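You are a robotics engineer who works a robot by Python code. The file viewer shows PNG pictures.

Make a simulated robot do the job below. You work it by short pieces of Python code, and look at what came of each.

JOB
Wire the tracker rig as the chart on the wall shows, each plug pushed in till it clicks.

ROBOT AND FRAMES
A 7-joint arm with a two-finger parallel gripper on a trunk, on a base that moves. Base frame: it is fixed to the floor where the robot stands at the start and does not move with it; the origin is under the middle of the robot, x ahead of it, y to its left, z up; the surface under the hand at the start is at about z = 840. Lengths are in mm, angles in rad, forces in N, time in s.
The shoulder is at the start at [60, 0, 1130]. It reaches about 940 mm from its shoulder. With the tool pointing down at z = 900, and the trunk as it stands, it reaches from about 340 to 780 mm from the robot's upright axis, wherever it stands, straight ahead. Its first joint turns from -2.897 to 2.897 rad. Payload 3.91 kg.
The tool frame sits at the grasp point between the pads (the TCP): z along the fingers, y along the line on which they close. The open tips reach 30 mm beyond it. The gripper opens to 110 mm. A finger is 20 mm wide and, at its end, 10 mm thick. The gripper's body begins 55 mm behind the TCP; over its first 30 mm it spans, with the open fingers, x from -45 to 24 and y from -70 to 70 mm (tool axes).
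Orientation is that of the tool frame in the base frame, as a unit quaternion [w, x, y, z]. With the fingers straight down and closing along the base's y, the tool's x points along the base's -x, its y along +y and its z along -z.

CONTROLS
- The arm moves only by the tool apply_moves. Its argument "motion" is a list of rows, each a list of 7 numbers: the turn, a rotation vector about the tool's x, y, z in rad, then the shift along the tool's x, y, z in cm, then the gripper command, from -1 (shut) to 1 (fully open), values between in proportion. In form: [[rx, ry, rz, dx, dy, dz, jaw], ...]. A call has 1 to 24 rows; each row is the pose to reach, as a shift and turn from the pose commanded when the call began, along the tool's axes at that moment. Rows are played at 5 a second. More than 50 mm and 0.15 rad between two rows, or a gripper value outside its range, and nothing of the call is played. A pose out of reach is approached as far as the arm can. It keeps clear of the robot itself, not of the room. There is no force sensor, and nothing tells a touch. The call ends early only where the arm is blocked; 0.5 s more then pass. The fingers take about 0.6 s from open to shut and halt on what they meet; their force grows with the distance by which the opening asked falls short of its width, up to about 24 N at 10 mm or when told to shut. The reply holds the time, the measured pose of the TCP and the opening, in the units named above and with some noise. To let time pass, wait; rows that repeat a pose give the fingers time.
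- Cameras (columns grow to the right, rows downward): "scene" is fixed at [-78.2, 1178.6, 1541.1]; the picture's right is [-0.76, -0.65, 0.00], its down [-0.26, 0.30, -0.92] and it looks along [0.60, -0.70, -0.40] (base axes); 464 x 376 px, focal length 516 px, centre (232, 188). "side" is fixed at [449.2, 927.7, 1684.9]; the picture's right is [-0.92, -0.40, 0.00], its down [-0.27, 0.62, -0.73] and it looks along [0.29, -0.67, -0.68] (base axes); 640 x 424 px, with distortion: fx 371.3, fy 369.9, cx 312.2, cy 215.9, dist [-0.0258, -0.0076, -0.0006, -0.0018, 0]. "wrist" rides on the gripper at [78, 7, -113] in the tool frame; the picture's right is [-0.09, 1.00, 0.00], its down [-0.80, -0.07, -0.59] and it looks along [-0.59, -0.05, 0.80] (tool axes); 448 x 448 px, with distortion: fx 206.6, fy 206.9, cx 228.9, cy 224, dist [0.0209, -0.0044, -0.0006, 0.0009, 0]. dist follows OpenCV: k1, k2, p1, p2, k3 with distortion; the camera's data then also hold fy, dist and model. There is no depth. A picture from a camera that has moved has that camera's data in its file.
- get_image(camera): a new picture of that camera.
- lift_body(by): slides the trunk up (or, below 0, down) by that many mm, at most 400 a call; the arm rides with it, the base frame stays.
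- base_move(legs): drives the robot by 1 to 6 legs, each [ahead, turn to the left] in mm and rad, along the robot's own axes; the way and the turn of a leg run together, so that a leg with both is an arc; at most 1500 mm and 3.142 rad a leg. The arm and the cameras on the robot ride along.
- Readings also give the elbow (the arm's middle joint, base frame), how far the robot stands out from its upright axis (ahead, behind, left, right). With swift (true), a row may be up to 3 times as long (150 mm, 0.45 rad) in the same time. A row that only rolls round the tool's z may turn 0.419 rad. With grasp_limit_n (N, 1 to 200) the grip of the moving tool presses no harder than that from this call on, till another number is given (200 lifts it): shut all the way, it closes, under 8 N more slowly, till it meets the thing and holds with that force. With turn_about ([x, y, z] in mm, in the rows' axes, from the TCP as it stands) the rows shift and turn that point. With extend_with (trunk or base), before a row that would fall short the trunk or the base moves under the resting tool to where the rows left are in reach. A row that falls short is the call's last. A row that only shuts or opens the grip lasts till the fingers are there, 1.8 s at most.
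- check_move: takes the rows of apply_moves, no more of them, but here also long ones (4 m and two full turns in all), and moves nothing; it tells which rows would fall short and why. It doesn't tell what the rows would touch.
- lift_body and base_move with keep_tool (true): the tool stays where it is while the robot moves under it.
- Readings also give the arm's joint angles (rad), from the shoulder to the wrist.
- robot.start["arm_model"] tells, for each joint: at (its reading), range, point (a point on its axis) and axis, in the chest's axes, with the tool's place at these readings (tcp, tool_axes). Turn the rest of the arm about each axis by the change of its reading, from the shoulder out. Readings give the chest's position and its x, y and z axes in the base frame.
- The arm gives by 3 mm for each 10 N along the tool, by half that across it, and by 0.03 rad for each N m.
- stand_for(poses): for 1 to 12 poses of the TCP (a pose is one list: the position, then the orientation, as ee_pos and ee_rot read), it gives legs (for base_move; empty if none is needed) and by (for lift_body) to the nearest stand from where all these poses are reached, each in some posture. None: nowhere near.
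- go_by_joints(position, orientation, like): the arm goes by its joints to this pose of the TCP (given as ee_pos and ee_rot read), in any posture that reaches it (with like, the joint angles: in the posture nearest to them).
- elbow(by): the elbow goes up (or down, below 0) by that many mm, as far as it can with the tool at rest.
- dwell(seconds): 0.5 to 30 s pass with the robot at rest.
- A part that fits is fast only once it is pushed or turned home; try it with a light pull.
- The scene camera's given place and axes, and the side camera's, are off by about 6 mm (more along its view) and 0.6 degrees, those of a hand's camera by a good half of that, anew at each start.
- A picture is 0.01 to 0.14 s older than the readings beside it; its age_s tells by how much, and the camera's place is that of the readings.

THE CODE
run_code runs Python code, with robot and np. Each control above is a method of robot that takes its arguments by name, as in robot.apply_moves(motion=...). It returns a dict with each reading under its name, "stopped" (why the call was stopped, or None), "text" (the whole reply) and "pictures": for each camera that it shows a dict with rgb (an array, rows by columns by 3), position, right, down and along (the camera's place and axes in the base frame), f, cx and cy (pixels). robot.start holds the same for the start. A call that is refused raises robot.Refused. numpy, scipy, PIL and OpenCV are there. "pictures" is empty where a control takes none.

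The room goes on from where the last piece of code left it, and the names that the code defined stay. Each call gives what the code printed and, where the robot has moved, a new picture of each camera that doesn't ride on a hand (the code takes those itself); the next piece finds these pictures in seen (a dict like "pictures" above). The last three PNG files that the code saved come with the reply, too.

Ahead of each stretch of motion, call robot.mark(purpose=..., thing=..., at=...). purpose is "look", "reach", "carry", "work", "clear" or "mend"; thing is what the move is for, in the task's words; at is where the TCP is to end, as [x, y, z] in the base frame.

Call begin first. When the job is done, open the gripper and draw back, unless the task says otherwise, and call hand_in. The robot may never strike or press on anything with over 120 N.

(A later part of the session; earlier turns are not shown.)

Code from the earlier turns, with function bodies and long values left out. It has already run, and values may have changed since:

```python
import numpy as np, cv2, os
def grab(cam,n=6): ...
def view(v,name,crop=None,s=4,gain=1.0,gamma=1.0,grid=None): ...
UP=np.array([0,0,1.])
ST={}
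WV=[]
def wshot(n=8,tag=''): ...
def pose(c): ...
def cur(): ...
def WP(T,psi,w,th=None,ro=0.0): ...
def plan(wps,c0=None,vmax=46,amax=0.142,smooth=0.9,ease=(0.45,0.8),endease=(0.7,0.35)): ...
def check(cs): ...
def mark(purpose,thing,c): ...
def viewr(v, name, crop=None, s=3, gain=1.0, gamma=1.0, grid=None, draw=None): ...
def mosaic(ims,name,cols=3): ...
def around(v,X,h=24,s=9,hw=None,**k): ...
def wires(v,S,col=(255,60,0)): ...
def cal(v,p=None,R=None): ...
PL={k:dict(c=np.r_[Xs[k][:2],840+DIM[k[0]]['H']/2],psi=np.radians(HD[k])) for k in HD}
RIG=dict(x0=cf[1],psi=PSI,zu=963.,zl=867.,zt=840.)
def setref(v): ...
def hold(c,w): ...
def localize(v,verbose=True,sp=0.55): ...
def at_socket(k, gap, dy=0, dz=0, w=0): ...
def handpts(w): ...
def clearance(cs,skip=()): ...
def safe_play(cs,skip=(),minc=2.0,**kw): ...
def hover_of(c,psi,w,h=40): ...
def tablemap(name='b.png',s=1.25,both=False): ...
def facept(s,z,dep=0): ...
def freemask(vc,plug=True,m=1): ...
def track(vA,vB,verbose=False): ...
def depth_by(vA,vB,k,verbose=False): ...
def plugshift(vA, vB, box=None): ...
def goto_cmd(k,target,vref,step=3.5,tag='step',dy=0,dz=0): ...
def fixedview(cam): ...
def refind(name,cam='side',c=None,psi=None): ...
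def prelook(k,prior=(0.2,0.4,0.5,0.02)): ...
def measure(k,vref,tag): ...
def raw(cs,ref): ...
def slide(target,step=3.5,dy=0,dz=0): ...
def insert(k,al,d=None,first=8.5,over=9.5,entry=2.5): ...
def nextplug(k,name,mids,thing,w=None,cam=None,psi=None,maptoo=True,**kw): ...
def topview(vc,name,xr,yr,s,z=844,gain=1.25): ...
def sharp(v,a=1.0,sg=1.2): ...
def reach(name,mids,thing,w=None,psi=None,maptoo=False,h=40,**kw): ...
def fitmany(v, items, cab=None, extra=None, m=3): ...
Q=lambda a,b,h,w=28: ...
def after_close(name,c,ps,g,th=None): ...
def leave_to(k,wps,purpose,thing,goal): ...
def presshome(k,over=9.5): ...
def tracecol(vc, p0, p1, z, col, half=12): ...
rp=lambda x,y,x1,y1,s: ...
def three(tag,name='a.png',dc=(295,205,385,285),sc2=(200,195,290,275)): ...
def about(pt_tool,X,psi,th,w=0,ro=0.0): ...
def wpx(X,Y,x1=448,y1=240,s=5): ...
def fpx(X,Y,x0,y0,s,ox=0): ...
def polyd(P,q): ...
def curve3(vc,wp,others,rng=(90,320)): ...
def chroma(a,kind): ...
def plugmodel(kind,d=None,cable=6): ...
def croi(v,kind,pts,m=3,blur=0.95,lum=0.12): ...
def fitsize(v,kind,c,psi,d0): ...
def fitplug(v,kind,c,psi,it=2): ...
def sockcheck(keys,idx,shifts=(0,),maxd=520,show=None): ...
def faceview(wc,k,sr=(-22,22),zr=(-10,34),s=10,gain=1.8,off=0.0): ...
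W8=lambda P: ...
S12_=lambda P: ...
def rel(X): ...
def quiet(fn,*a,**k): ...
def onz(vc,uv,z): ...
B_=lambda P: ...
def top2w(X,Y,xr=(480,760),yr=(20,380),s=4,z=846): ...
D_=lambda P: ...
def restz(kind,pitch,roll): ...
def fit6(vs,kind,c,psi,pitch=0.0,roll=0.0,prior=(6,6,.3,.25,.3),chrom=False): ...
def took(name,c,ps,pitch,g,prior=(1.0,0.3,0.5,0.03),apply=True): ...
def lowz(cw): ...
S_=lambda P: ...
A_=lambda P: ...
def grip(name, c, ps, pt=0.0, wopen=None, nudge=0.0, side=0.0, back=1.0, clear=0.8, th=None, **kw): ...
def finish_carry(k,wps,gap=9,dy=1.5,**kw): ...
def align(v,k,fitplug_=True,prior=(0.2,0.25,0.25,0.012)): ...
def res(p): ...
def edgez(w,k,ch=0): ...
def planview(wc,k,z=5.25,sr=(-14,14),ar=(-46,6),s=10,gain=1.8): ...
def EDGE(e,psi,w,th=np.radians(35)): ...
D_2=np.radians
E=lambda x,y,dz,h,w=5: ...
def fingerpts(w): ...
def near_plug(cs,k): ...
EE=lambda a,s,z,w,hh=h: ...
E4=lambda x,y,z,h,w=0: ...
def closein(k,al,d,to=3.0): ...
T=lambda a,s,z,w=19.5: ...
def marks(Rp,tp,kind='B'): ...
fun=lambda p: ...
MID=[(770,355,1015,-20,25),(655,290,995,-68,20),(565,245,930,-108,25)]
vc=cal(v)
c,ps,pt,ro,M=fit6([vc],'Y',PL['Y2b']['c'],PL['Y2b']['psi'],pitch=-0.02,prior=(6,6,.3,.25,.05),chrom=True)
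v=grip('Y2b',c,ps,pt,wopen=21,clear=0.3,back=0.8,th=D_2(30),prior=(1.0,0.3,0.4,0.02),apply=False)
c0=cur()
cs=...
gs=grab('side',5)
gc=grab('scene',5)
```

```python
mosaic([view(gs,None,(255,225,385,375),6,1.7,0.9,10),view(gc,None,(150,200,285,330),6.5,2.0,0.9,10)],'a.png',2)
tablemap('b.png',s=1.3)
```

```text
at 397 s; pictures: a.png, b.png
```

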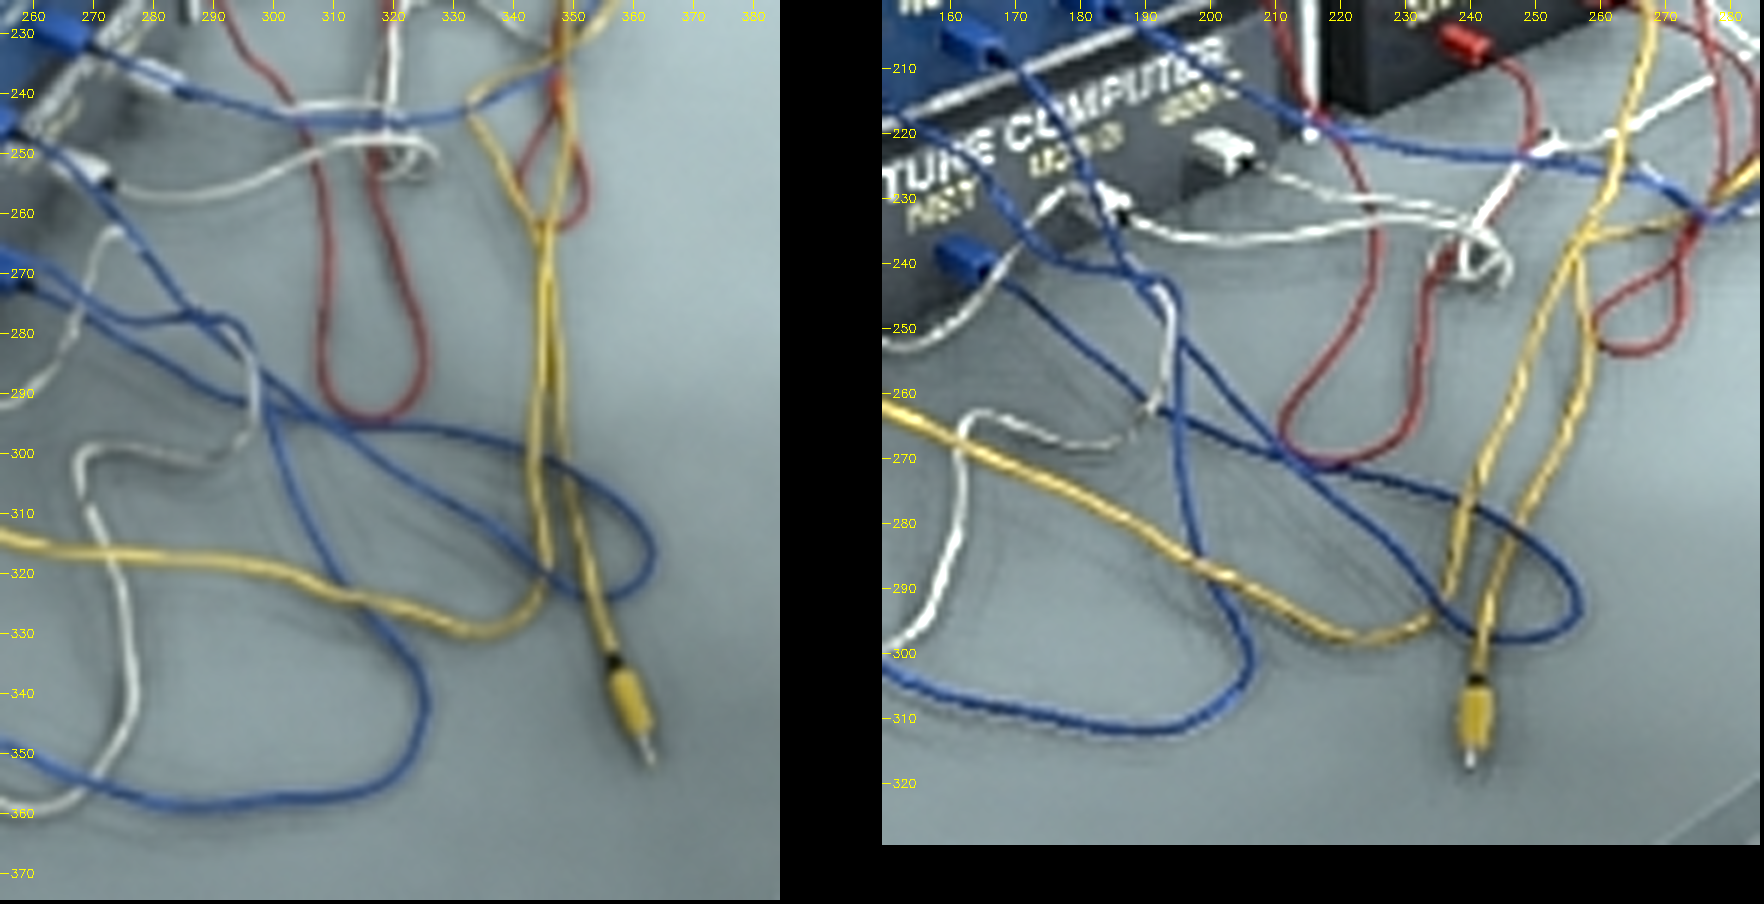

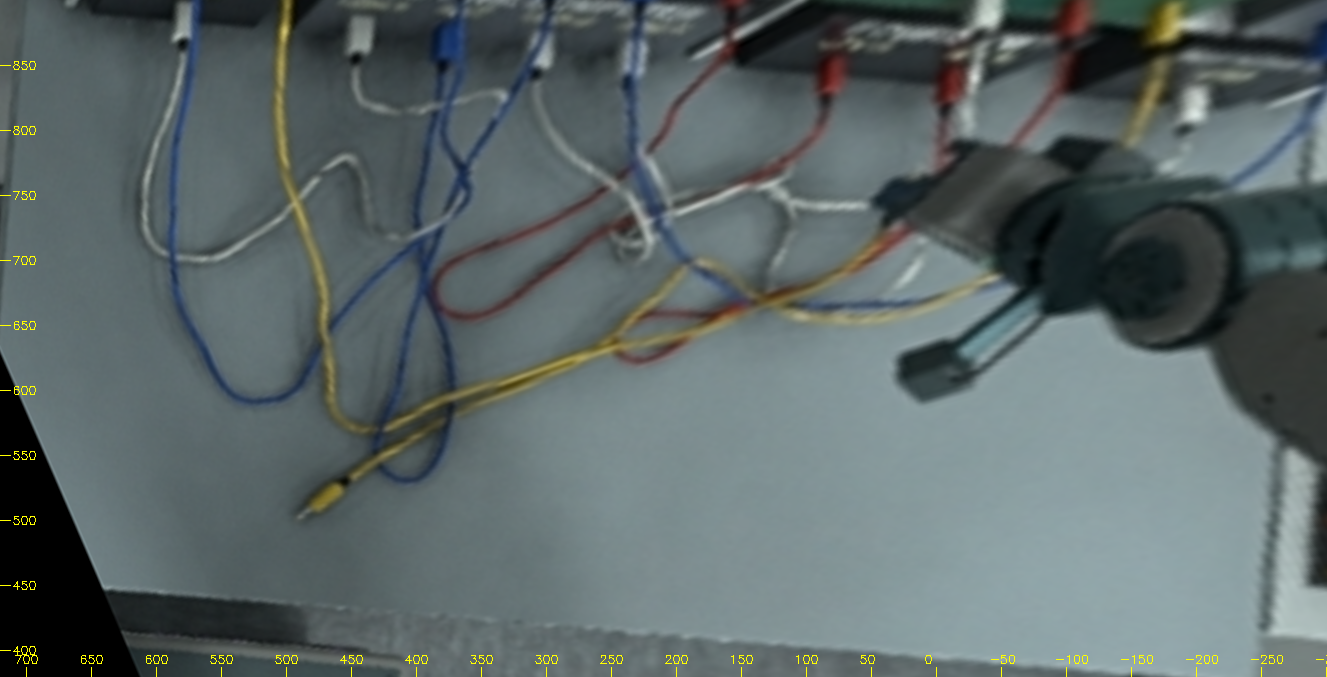

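```python
al=finish_carry('SL',[WP([755,163,975],D_2(-12),0)],gap=7,vmax=34)
tablemap('b.png',s=1.3)
```

```text
clearance {}
t 398.7 tip [815.6 159.4 962.1] psi -5.2 th 30.4 roll 0.1 w 8.9 q [ 0.15  0.5   0.08  1.73  0.01  0.39 -0.09] stop: None
  rows 6 err [-0.5 -2.1 -0.8] [-0.0078  0.0003  0.0018]
pre SL | 
 plug px since grip (array([ 0.08, -1.61]), 0.73) | socket d(y,z) [-0.32  0.93] e 2.0 px 48
 socket-tip (ahead,left,up): map [7.32 0.24 0.94] picture [ 7.32 -0.08  1.86]
 elbow [396.9, 208.9, 1347.9]
at 399 s; pictures: scene, side, a.png, b.png
```

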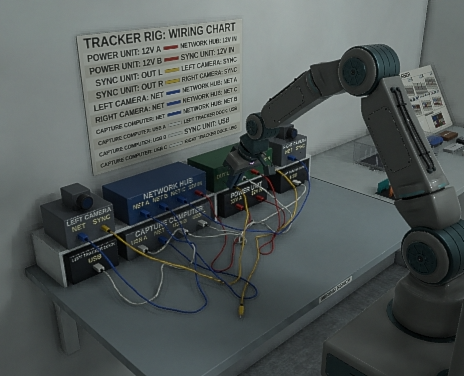

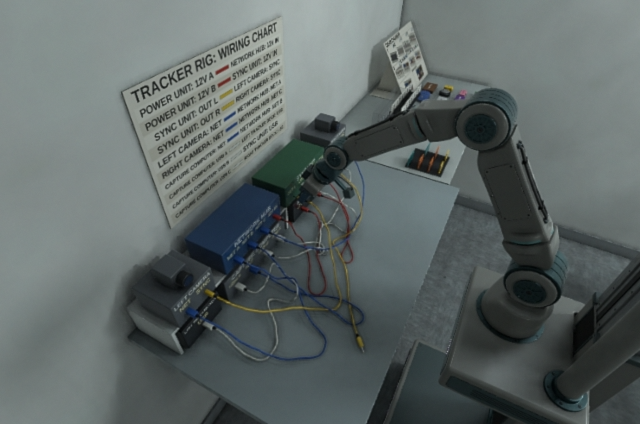

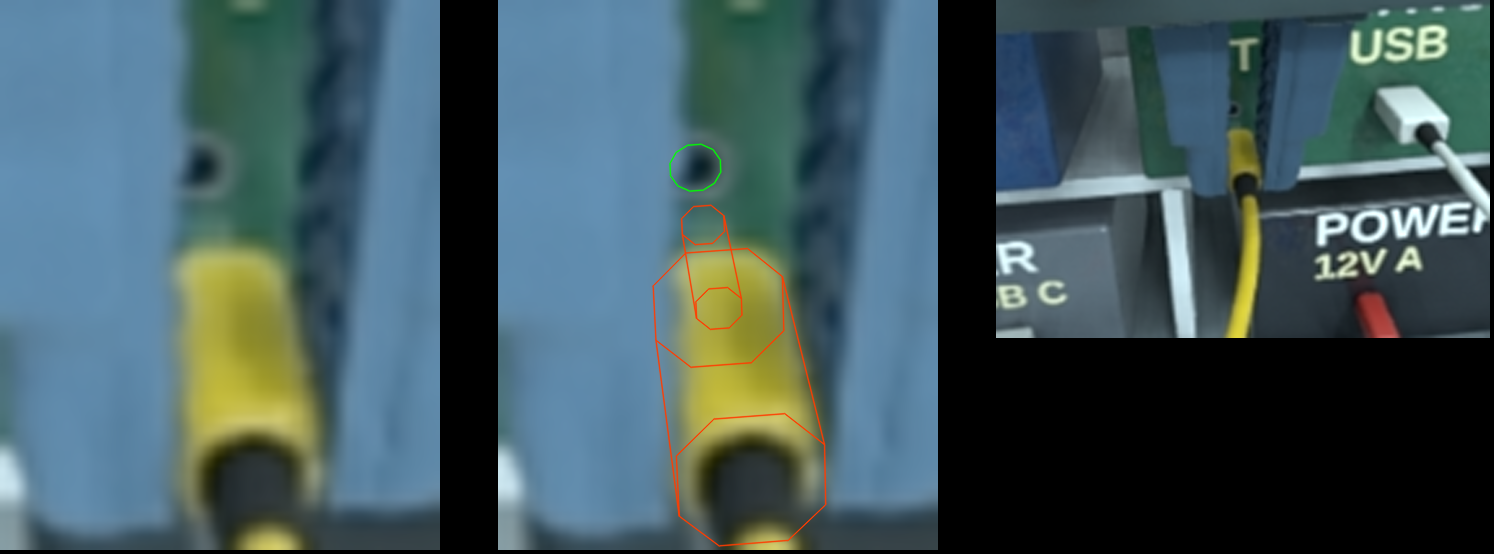

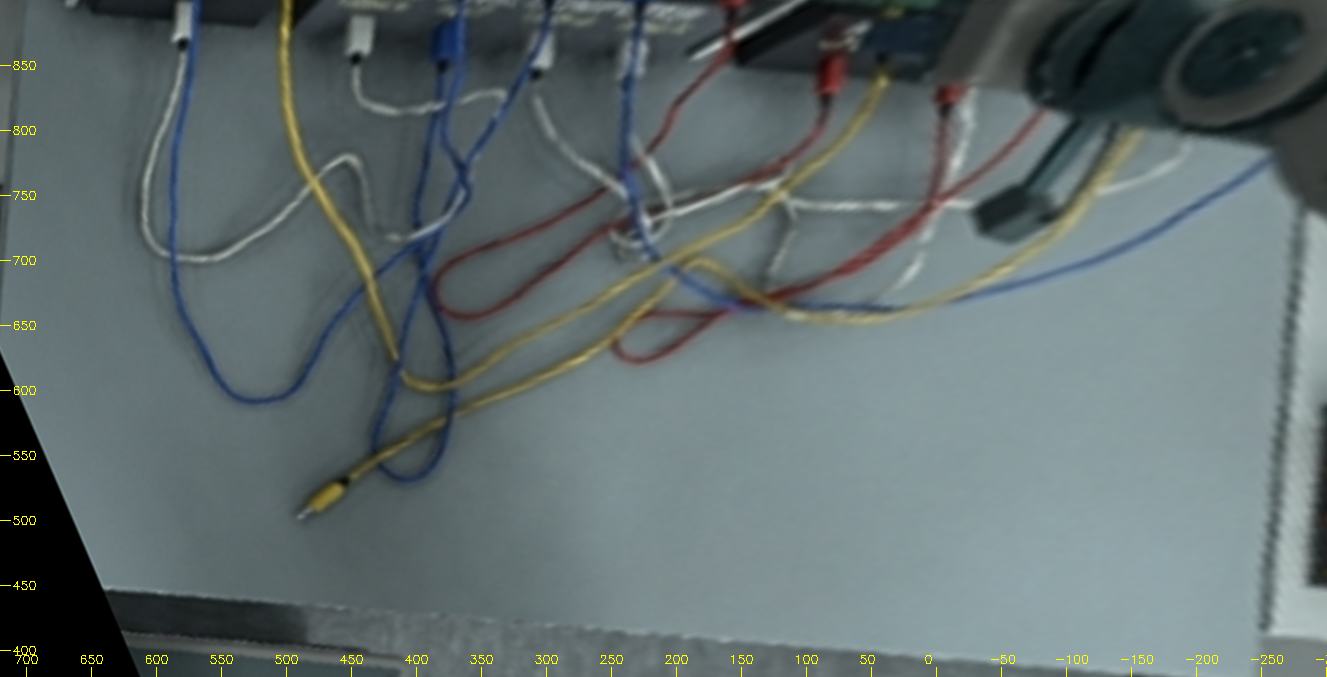

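```python
ok=insert('SL',al,d=(7.32,-0.25,2.35),first=7.5,over=8.0,entry=3.0)
for i in (-3,-2,-1): print(WV[i]['tag'],[float(x) for x in edgez(WV[i],'SL',0)])
wc=cal(WV[-1])
mosaic([planview(wc,'SL',z=4.95,gain=1.5),planview(wc,'SU',z=4.65,gain=1.2),planview(wc,'S12',z=5.25,gain=1.5),planview(wc,'H12',z=5.25,gain=1.5),planview(wc,'PA',z=5.25,gain=1.5),planview(wc,'PB',z=5.25,gain=1.5),planview(wc,'CC',z=4.65,gain=1.2)],'b.png',7)
tablemap('c.png',s=1.3)
```

```text
correction [ 7.32 -0.25  2.35]
 in cmd 7.5 depth 5.41 (of 14.5) lag 2.1 left -0.23 up 1.64 | read [-2.5  0.5  0.2] [  3. -10.   3.] plug px [ 0.03 -0.02] 0.06 w 8.9 
 home cmd 22.0 depth 11.82 (of 14.5) lag 10.2 left -0.37 up 1.26 | read [-10.4   1.   -0.9] [  2. -31.  -0.] plug px [-0.15 -0.57] 0.1 w 9.0 
 pull cmd 9.9 depth 11.94 (of 14.5) lag -2.0 left -0.39 up 1.35 | read [ 0.4  1.  -1.1] [-1. -6.  2.] plug px [-0.11 -0.69] 0.1 w 8.6 
 OK
in SL [2.19, 16.35, -14.16]
home SL [5.21, 15.32, -10.11]
pull SL [5.08, 13.78, -8.7]
at 402 s; pictures: scene, side, a.png, b.png, c.png
```

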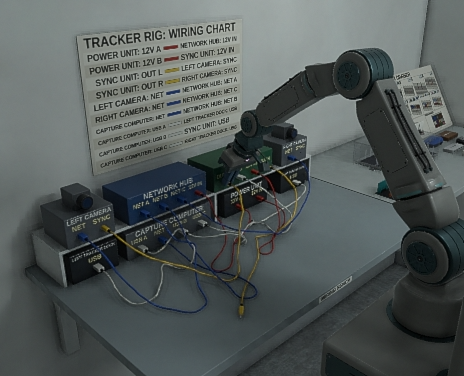

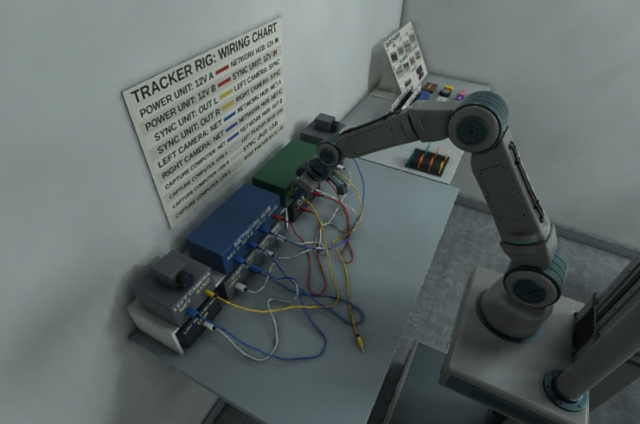

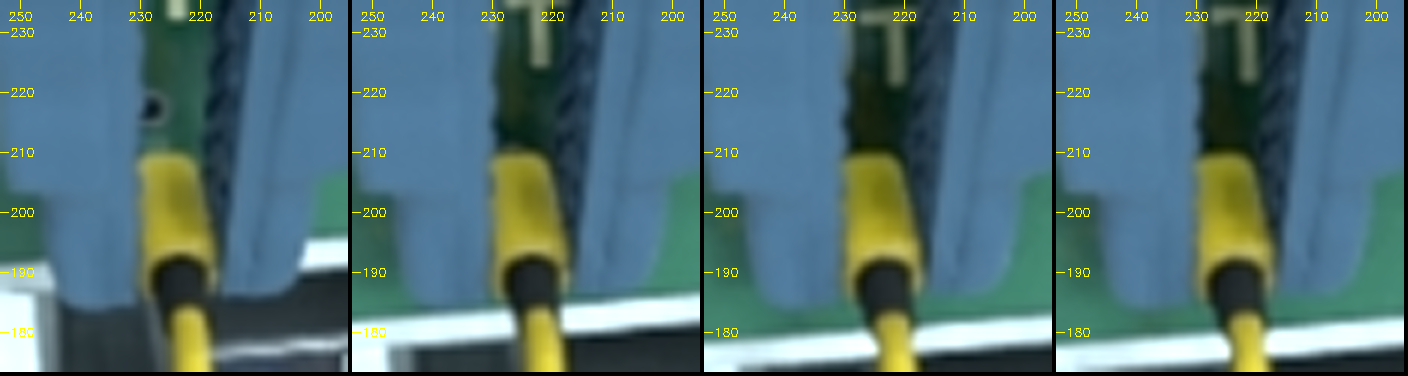

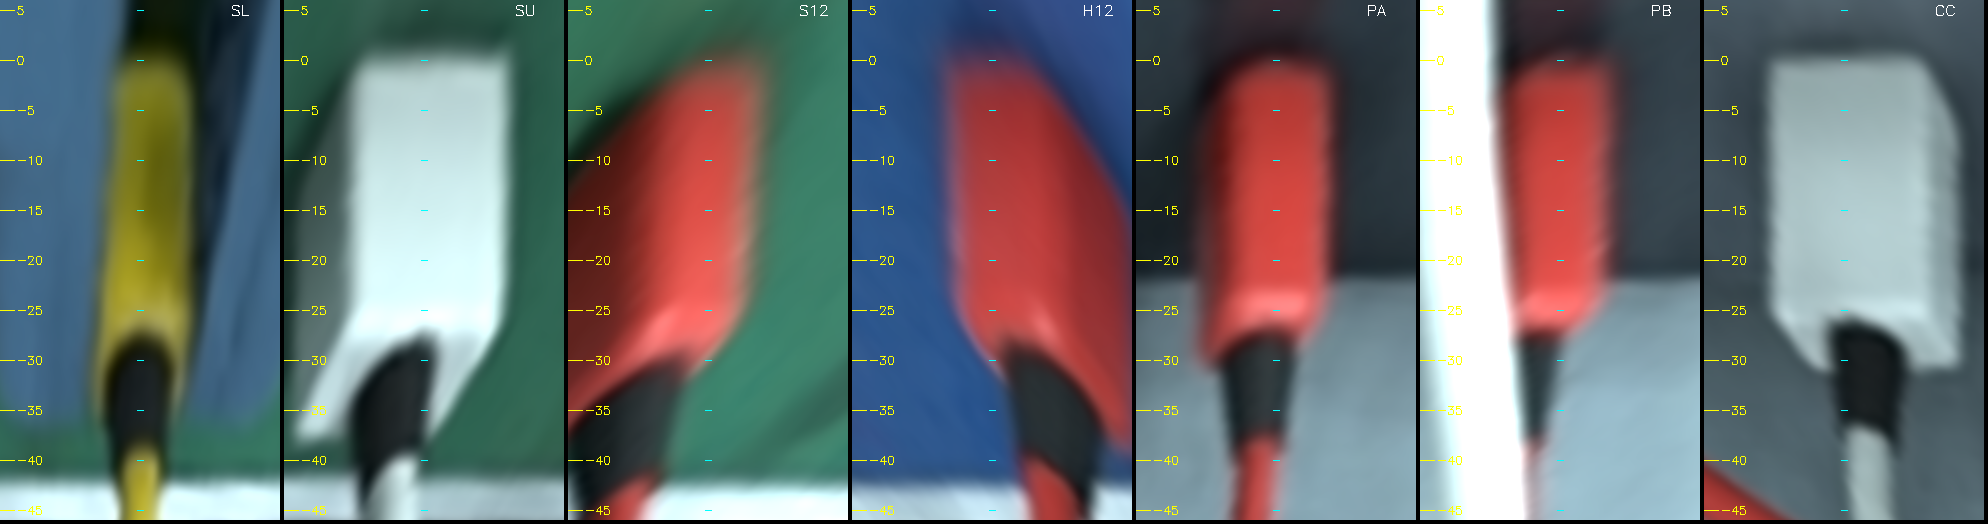

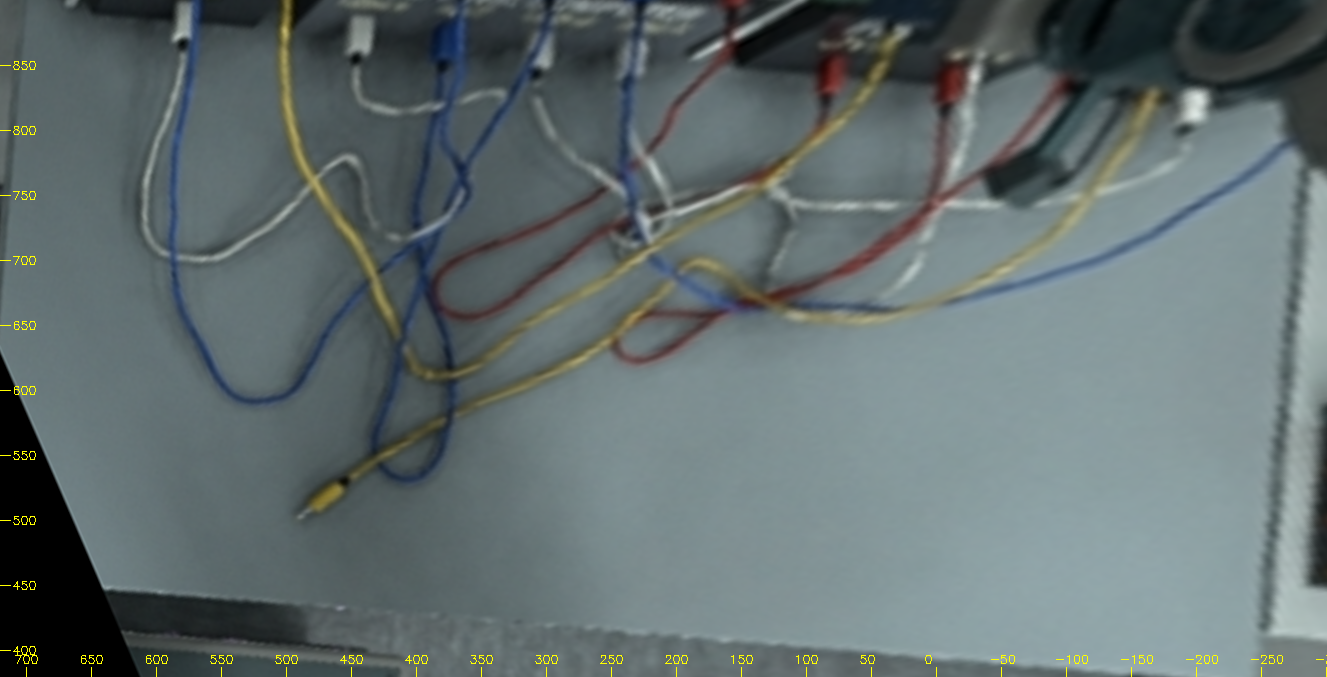

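```python
w=20; hp=D_2(113); hov=WP([600,328,RIG['zt']+6+36],hp,w)
leave_to('SL',[WP([775,170,1015],D_2(8),w,th=D_2(26)),WP([685,245,1000],D_2(55),w,th=D_2(18)),WP([615,305,935],D_2(100),w,th=D_2(24)),hov],'reach','yellow cable for RIGHT CAMERA SYNC (draw its plug out of the blue loop)',WP([597,336,847],hp,0))
v=wshot(10,'hover Y1 cord'); v['obs']={}; localize(v,False); vc=cal(v)
mosaic([viewr(v,None,(110,60,340,290),4,1.5,0.9),topview(cal(sharp(v,.7)),None,(480,680),(230,500),3.6,z=844,gain=1.5)],'a.png',2)
```

```text
clearance {'rig': (12.9, 0)} every row is in reach
t 402.7 tip [836.5 158.7 964.5] psi -4.9 th 30.2 roll 0.0 w 24.3 q [ 0.14  0.54  0.08  1.64  0.    0.44 -0.09] stop: None
  rows 2 err [1.4 0.8 0.1] [-0.0019 -0.004   0.0001]
t 406.8 tip [599.2 328.5 883.9] psi 113.1 th 30.0 roll -0.0 w 20.1 q [ 0.6   0.65  0.77  1.99  0.06  0.87 -2.  ] stop: None
  rows 18 err [-0.8  0.5  1.1] [ 0.0024  0.0005 -0.0007]
at 407 s; pictures: scene, side, a.png
```

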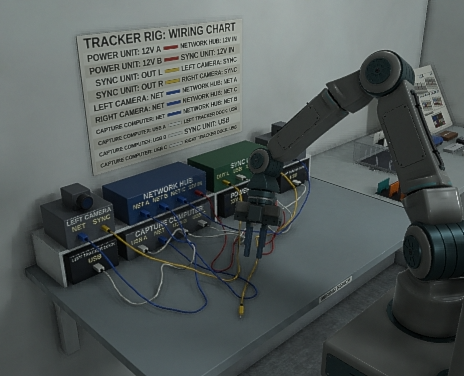

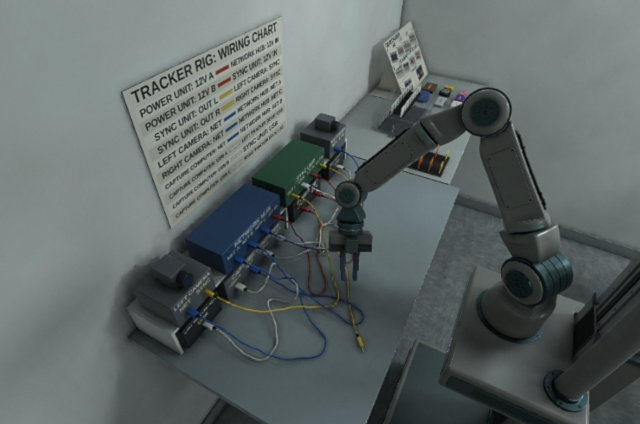

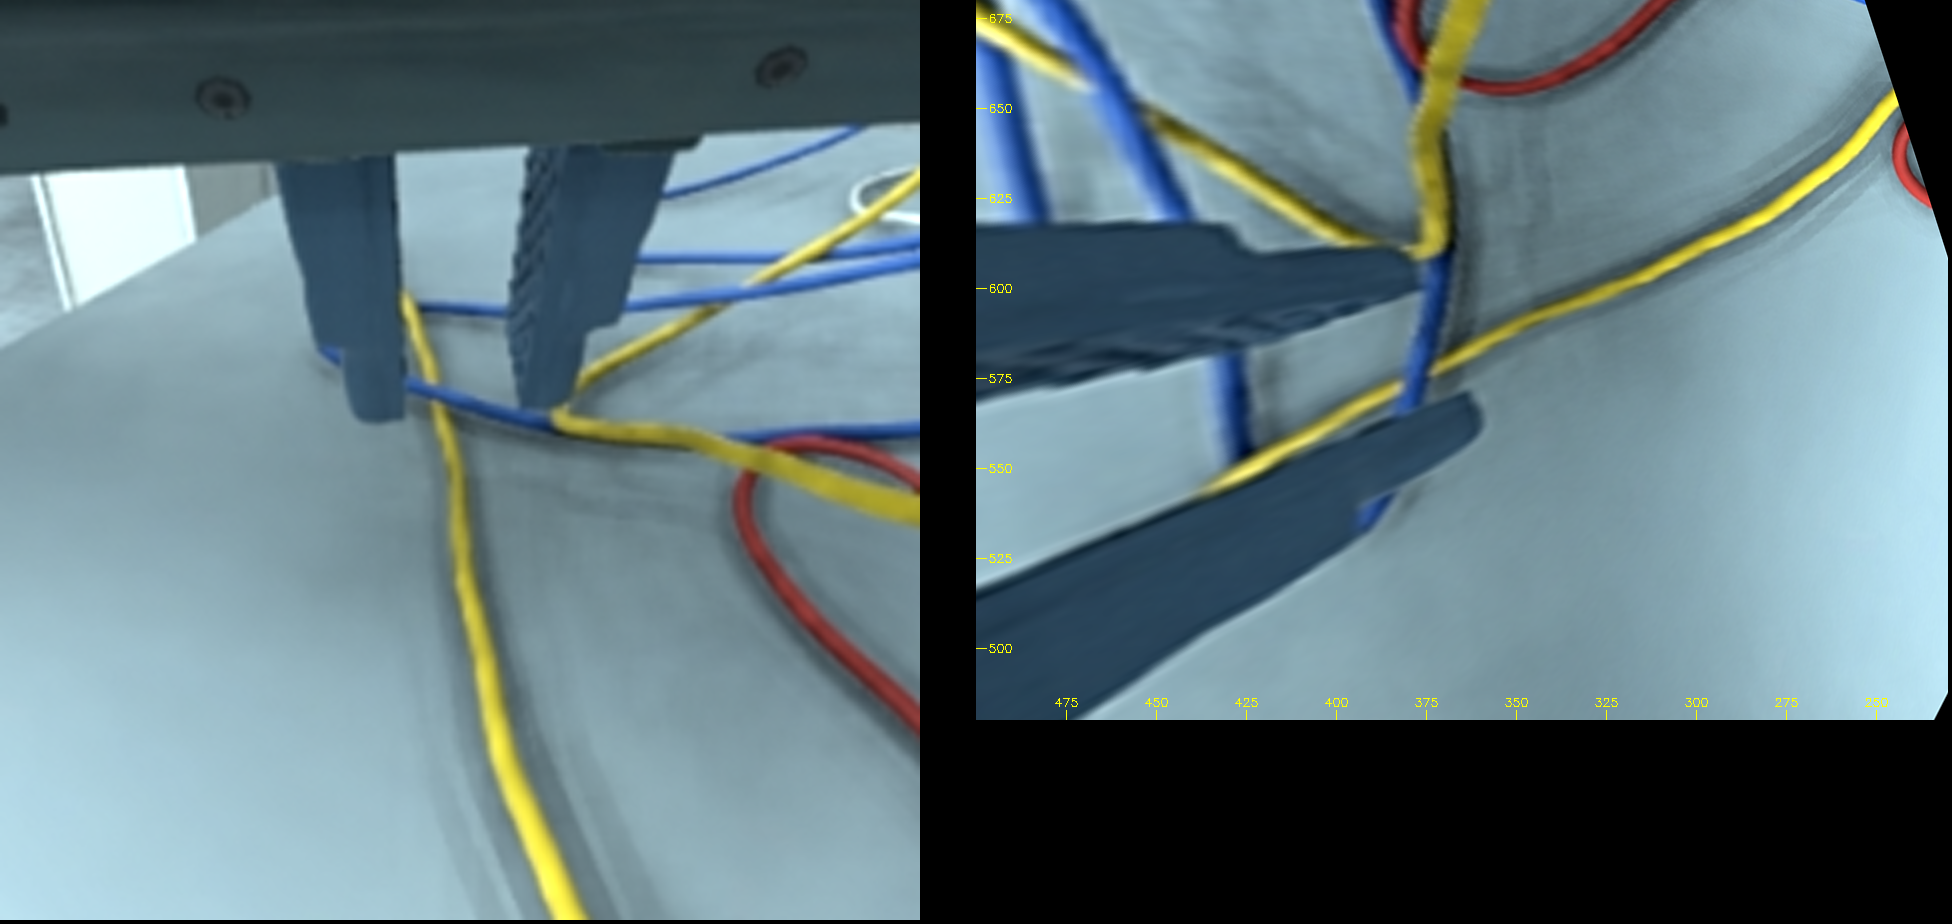

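```python
setref(WV[-1]); th=D_2(24); hp=D_2(111)
g=WP([594.3,338,RIG['zt']+10*np.sin(th)+0.3],hp,17,th=th)
cs=plan([WP(g[:3]+UP*13,hp,17,th=th),g],vmax=28,smooth=0.4,endease=(0.5,0.2))
safe_play(cs+[hold(g,0)]); print(ST['w'])
assert 1.5<ST['w']<5.5
c0=ST['cmd'].copy(); zz=g[2]
cs=plan([WP([600,318,zz+9],D_2(108),0,th=th),WP([604,270,zz+13],D_2(102),0,th=th),WP([594,215,zz+12],D_2(94),0,th=th),WP([582,165,zz+6],D_2(88),0,th=th)],c0=c0,vmax=22,ease=(0.5,0.8),endease=(0.8,0.5))
mark('work',ST['thing'],cs[-1]); safe_play(cs,ref=pose(c0))
v=wshot(8,'drawn Y1'); v['obs']={}; localize(v,False); vc=cal(v)
gs=grab('side',5); gc=grab('scene',5)
mosaic([view(gs,None,(275,235,385,350),6,1.7,0.9,10),view(gc,None,(180,215,300,320),6.5,2.0,0.9,10)],'a.png',2)
```

```text
clearance {'table_f': (0.3, 3)}
t 408.3 tip [594.9 337.7 845.4] psi 110.9 th 24.3 roll -0.1 w 2.4 q [ 0.5   0.65  0.7   2.06  0.    0.7  -1.9 ] stop: None
  rows 5 err [ 0.6 -0.3  0.2] [-0.0016  0.0055 -0.0015]
2.4
 clearance {'table_f': (3.6, 0)}
t 410.8 tip [582.9 165.3 850.3] psi 88.0 th 24.2 roll 0.2 w 2.4 q [ 0.88  0.6   0.63  2.08  0.08  0.72 -2.  ] stop: None
  rows 10 err [ 0.9  0.3 -0.8] [-0.0005  0.0041  0.0033]
at 411 s; pictures: scene, side, a.png
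```

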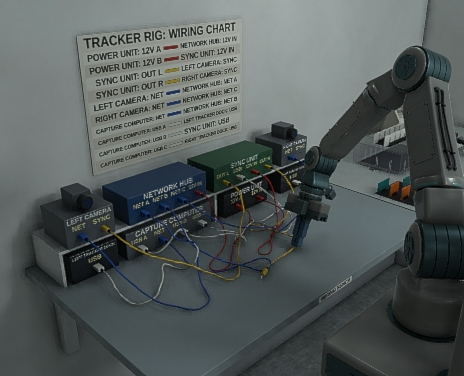

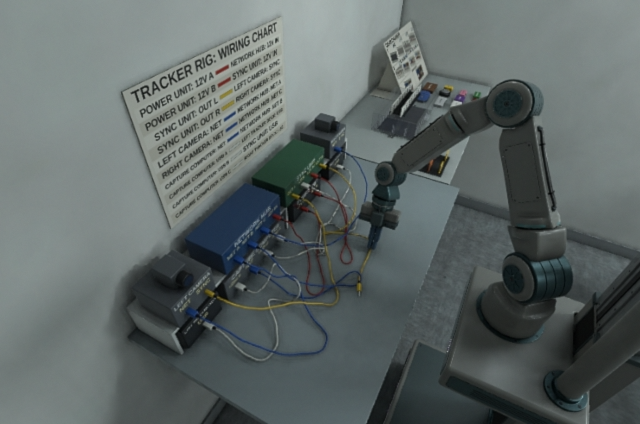

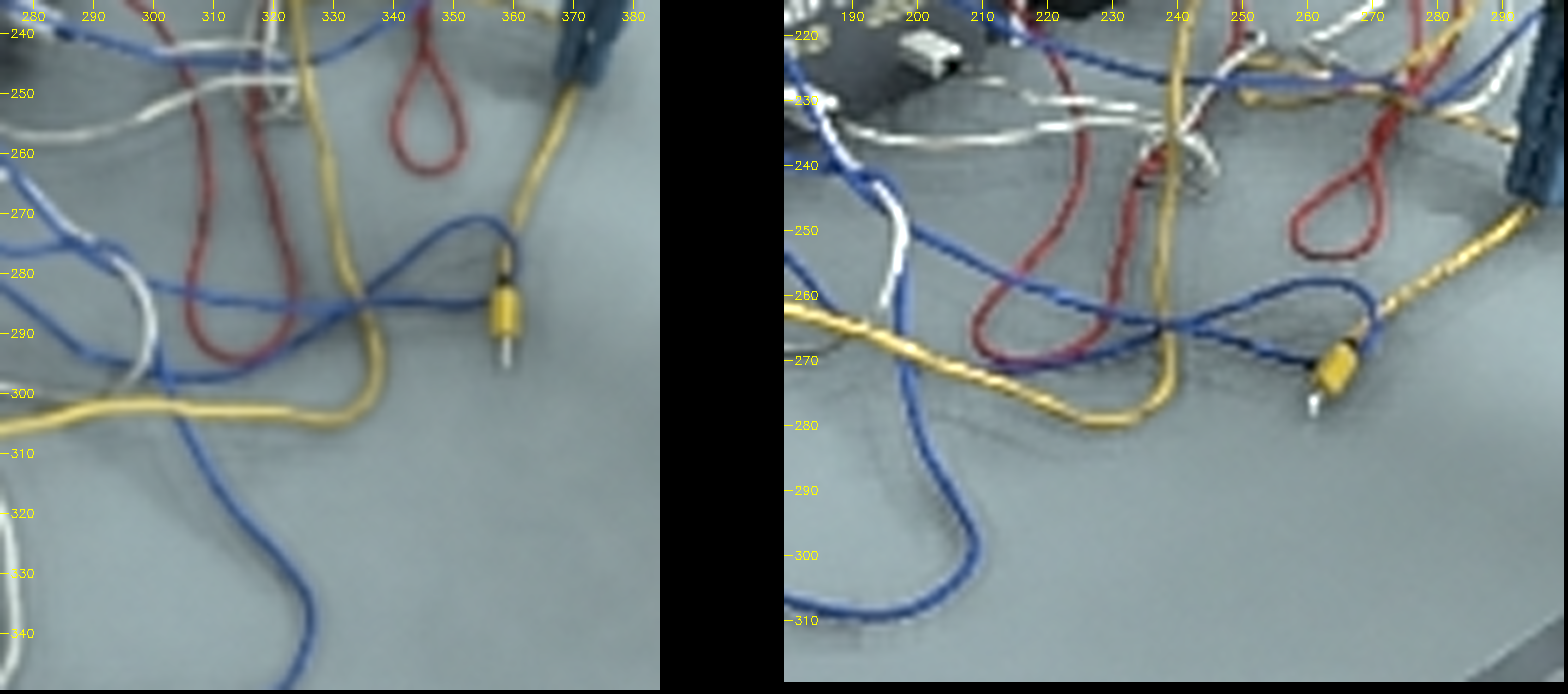

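```python
mosaic([viewr(sharp(v,.5),None,(170,160,290,270),8,1.5,0.9)],'a.png',2); tablemap('b.png',s=1.3)
```

```text
at 411 s; pictures: a.png, b.png
```

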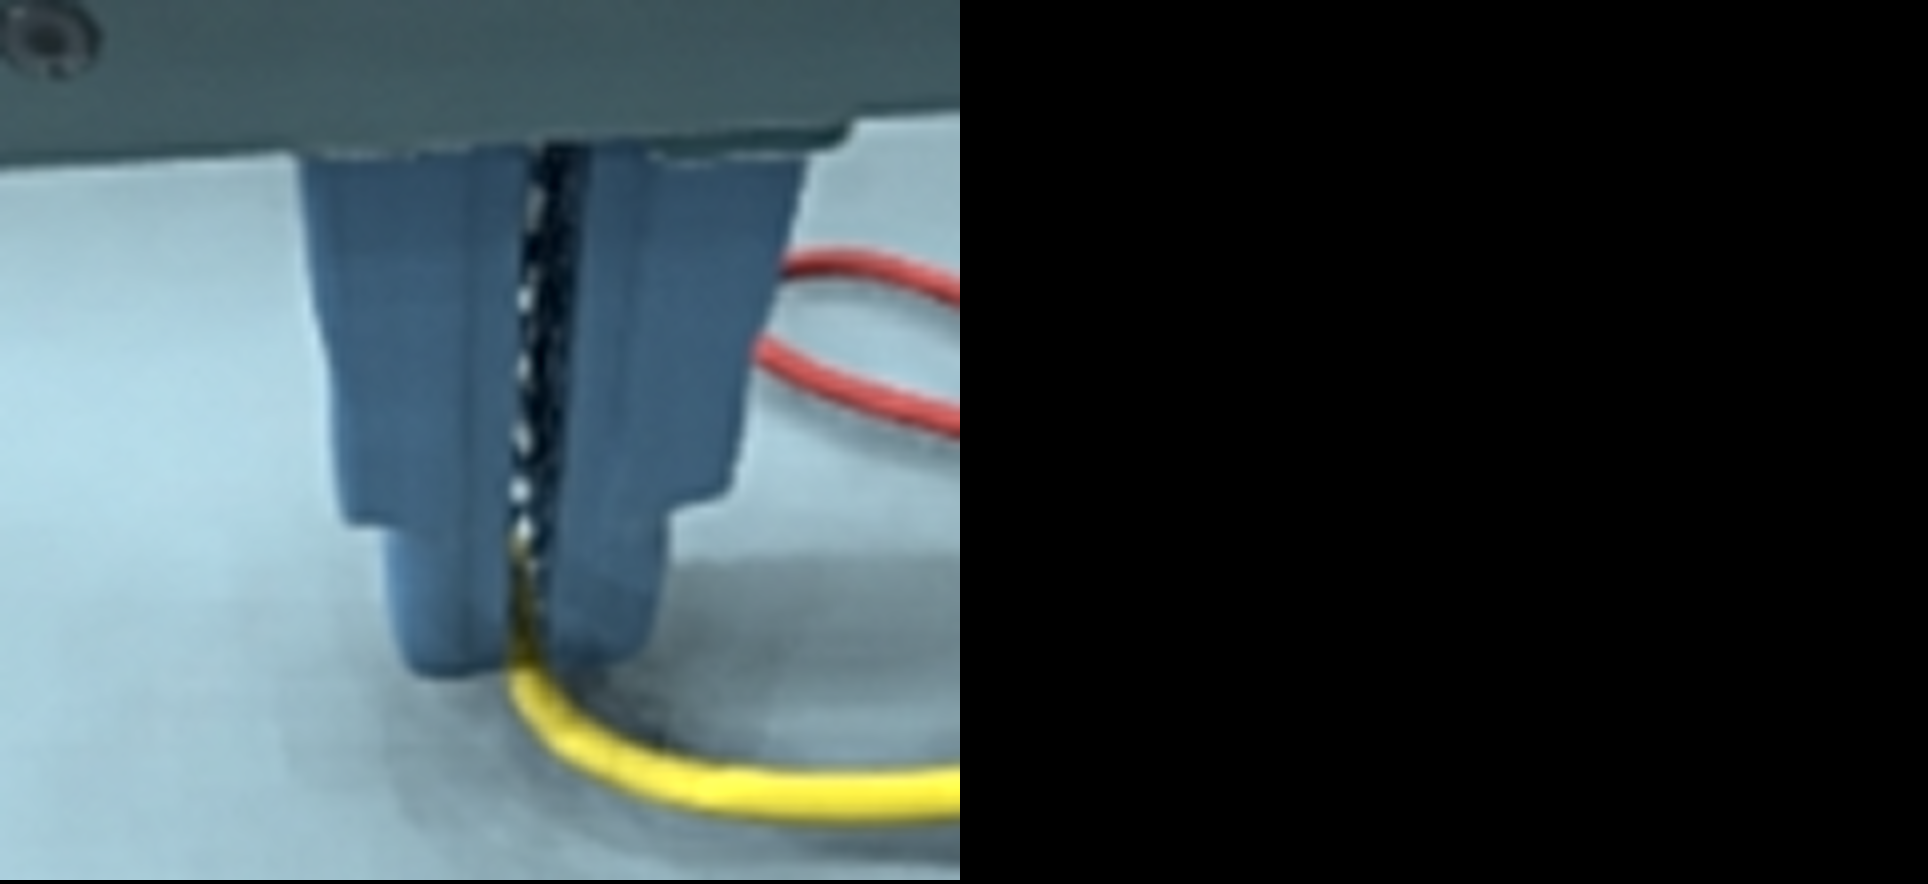

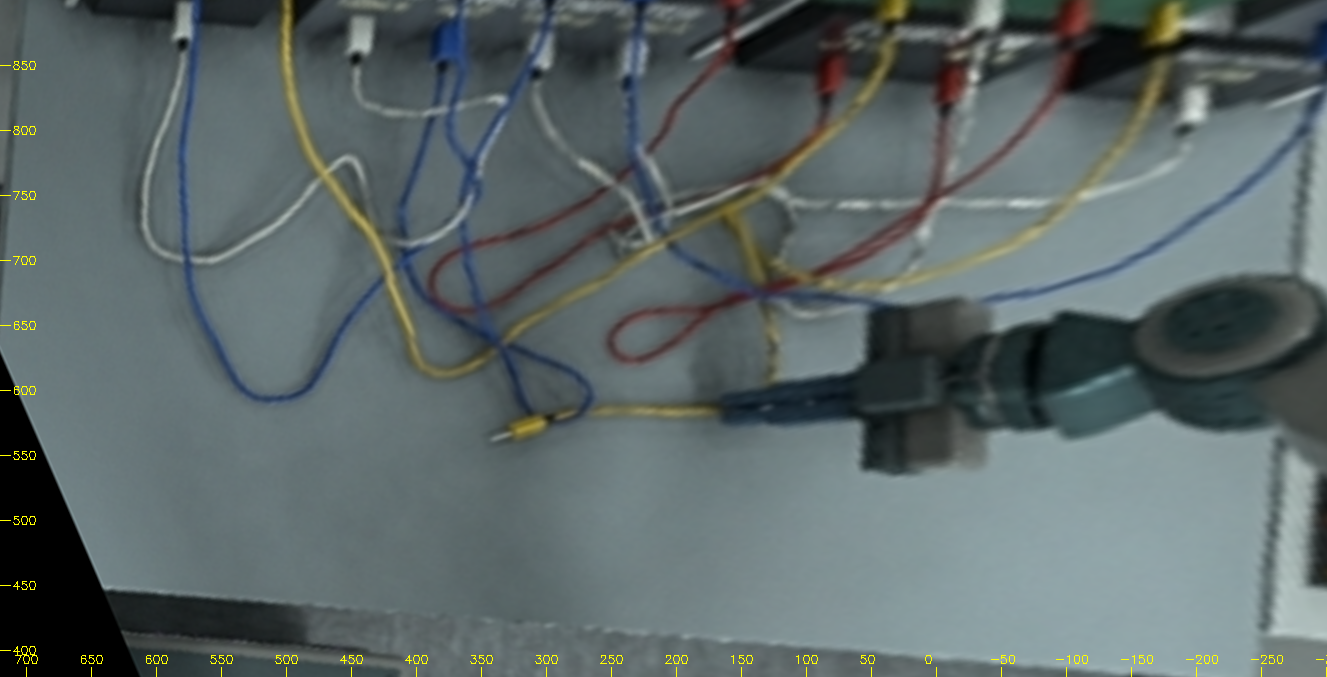

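```python
c0=ST['cmd'].copy()
cs=plan([WP([572,125,zz+35],D_2(84),0,th=th),WP([560,85,zz+40],D_2(80),0,th=th)],c0=c0,vmax=20,ease=(0.5,0.8),endease=(0.8,0.5))
safe_play(cs,ref=pose(c0))
gs=grab('side',5); gc=grab('scene',5)
mosaic([view(gs,None,(285,200,395,315),6,1.7,0.9,10),view(gc,None,(200,195,330,300),6.5,2.0,0.9,10)],'a.png',2)
```

```text
clearance {'table_f': (12.0, 0)}
t 412.7 tip [560.9  84.  885.8] psi 80.3 th 23.9 roll 0.4 w 2.4 q [ 1.05  0.53  0.61  2.03  0.12  0.84 -2.05] stop: None
  rows 6 err [ 0.9 -1.   0.6] [ 0.0051 -0.0018  0.0069]
at 413 s; pictures: scene, side, a.png
```

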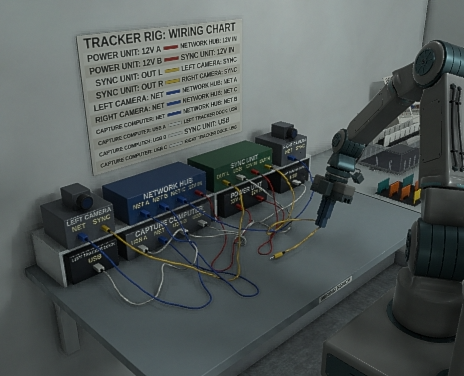

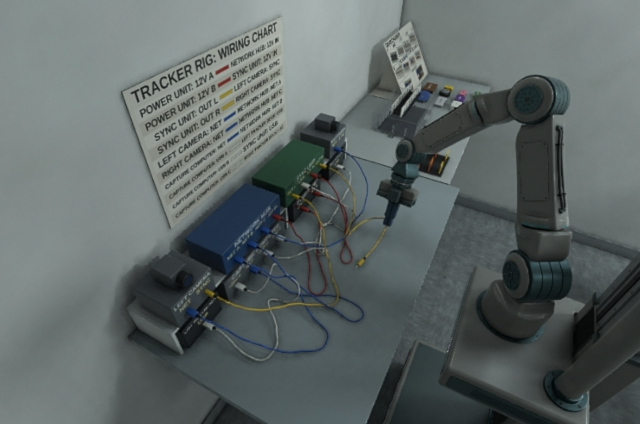

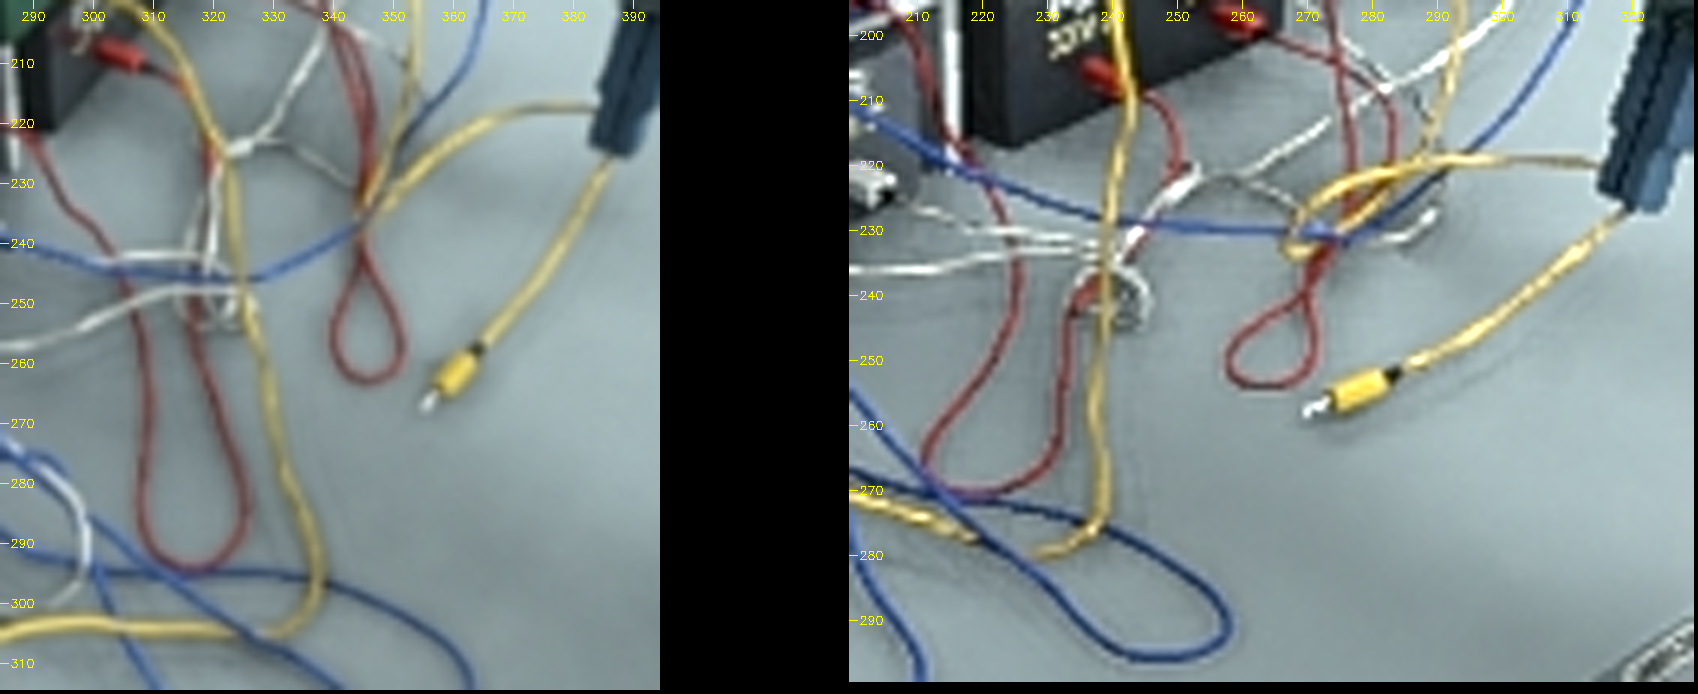

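```python
v=wshot(6,'state'); 
from PIL import Image
Image.fromarray(v['rgb']).resize((896,896),Image.LANCZOS).save('a.png')
tablemap('b.png',s=1.3)
```

```text
at 413 s; pictures: a.png, b.png
```

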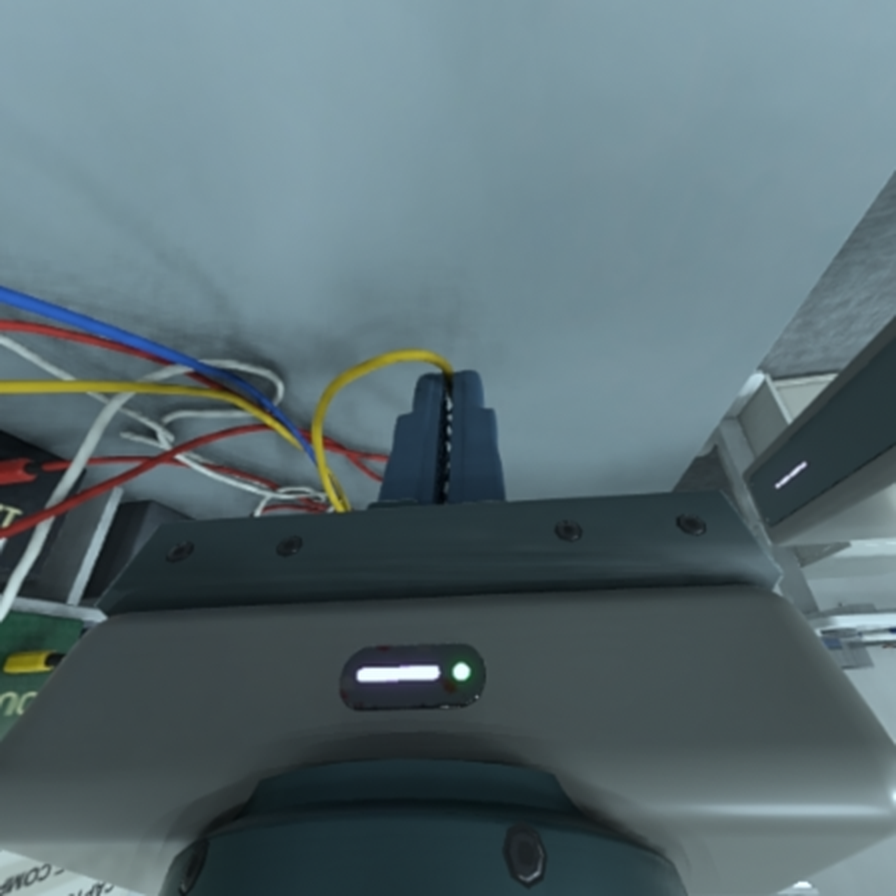

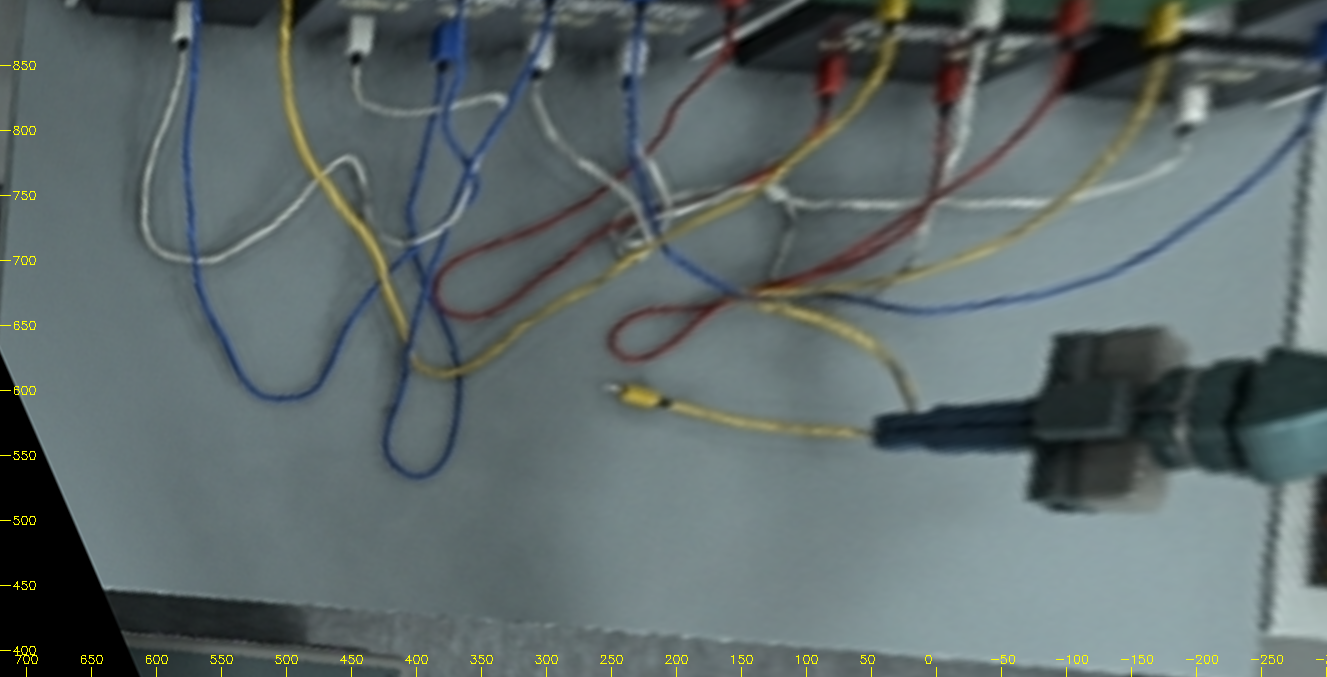

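```python
c0=ST['cmd'].copy()
g=WP(np.array([548,72,847.5]),D_2(80),0,th=D_2(24))
down=plan([g],c0=c0,vmax=25,ease=(0.4,0.8),endease=(0.6,0.3))
o=hold(g,22)
hv=hover_of(np.array([590,215,845]),D_2(72),22,h=42); hv[4]=D_2(30)
up_=plan([WP(np.array([549,80,878]),D_2(80),22,th=D_2(25)),hv],c0=o,ease=(0.3,0.6),endease=(0.7,0.35))
print(clearance(down+[o]+up_),check(down+[o]+up_),len(down),len(up_))
mark('carry','yellow cord, laid down so that its plug can be gripped',g)
safe_play(down+[o],ref=pose(c0))
tablemap('b.png',s=1.3)
```

```text
{'table_f': (2.6, 3)} every row is in reach 4 6
 clearance {'table_f': (2.6, 3)}
t 414.4 tip [549.2  71.2 847.7] psi 79.7 th 24.1 roll 0.4 w 22.4 q [ 1.05  0.6   0.56  2.05  0.1   0.76 -2.1 ] stop: None
  rows 5 err [ 1.2 -0.8  0.2] [-0.0051  0.0012  0.0065]
at 414 s; pictures: scene, side, b.png
```

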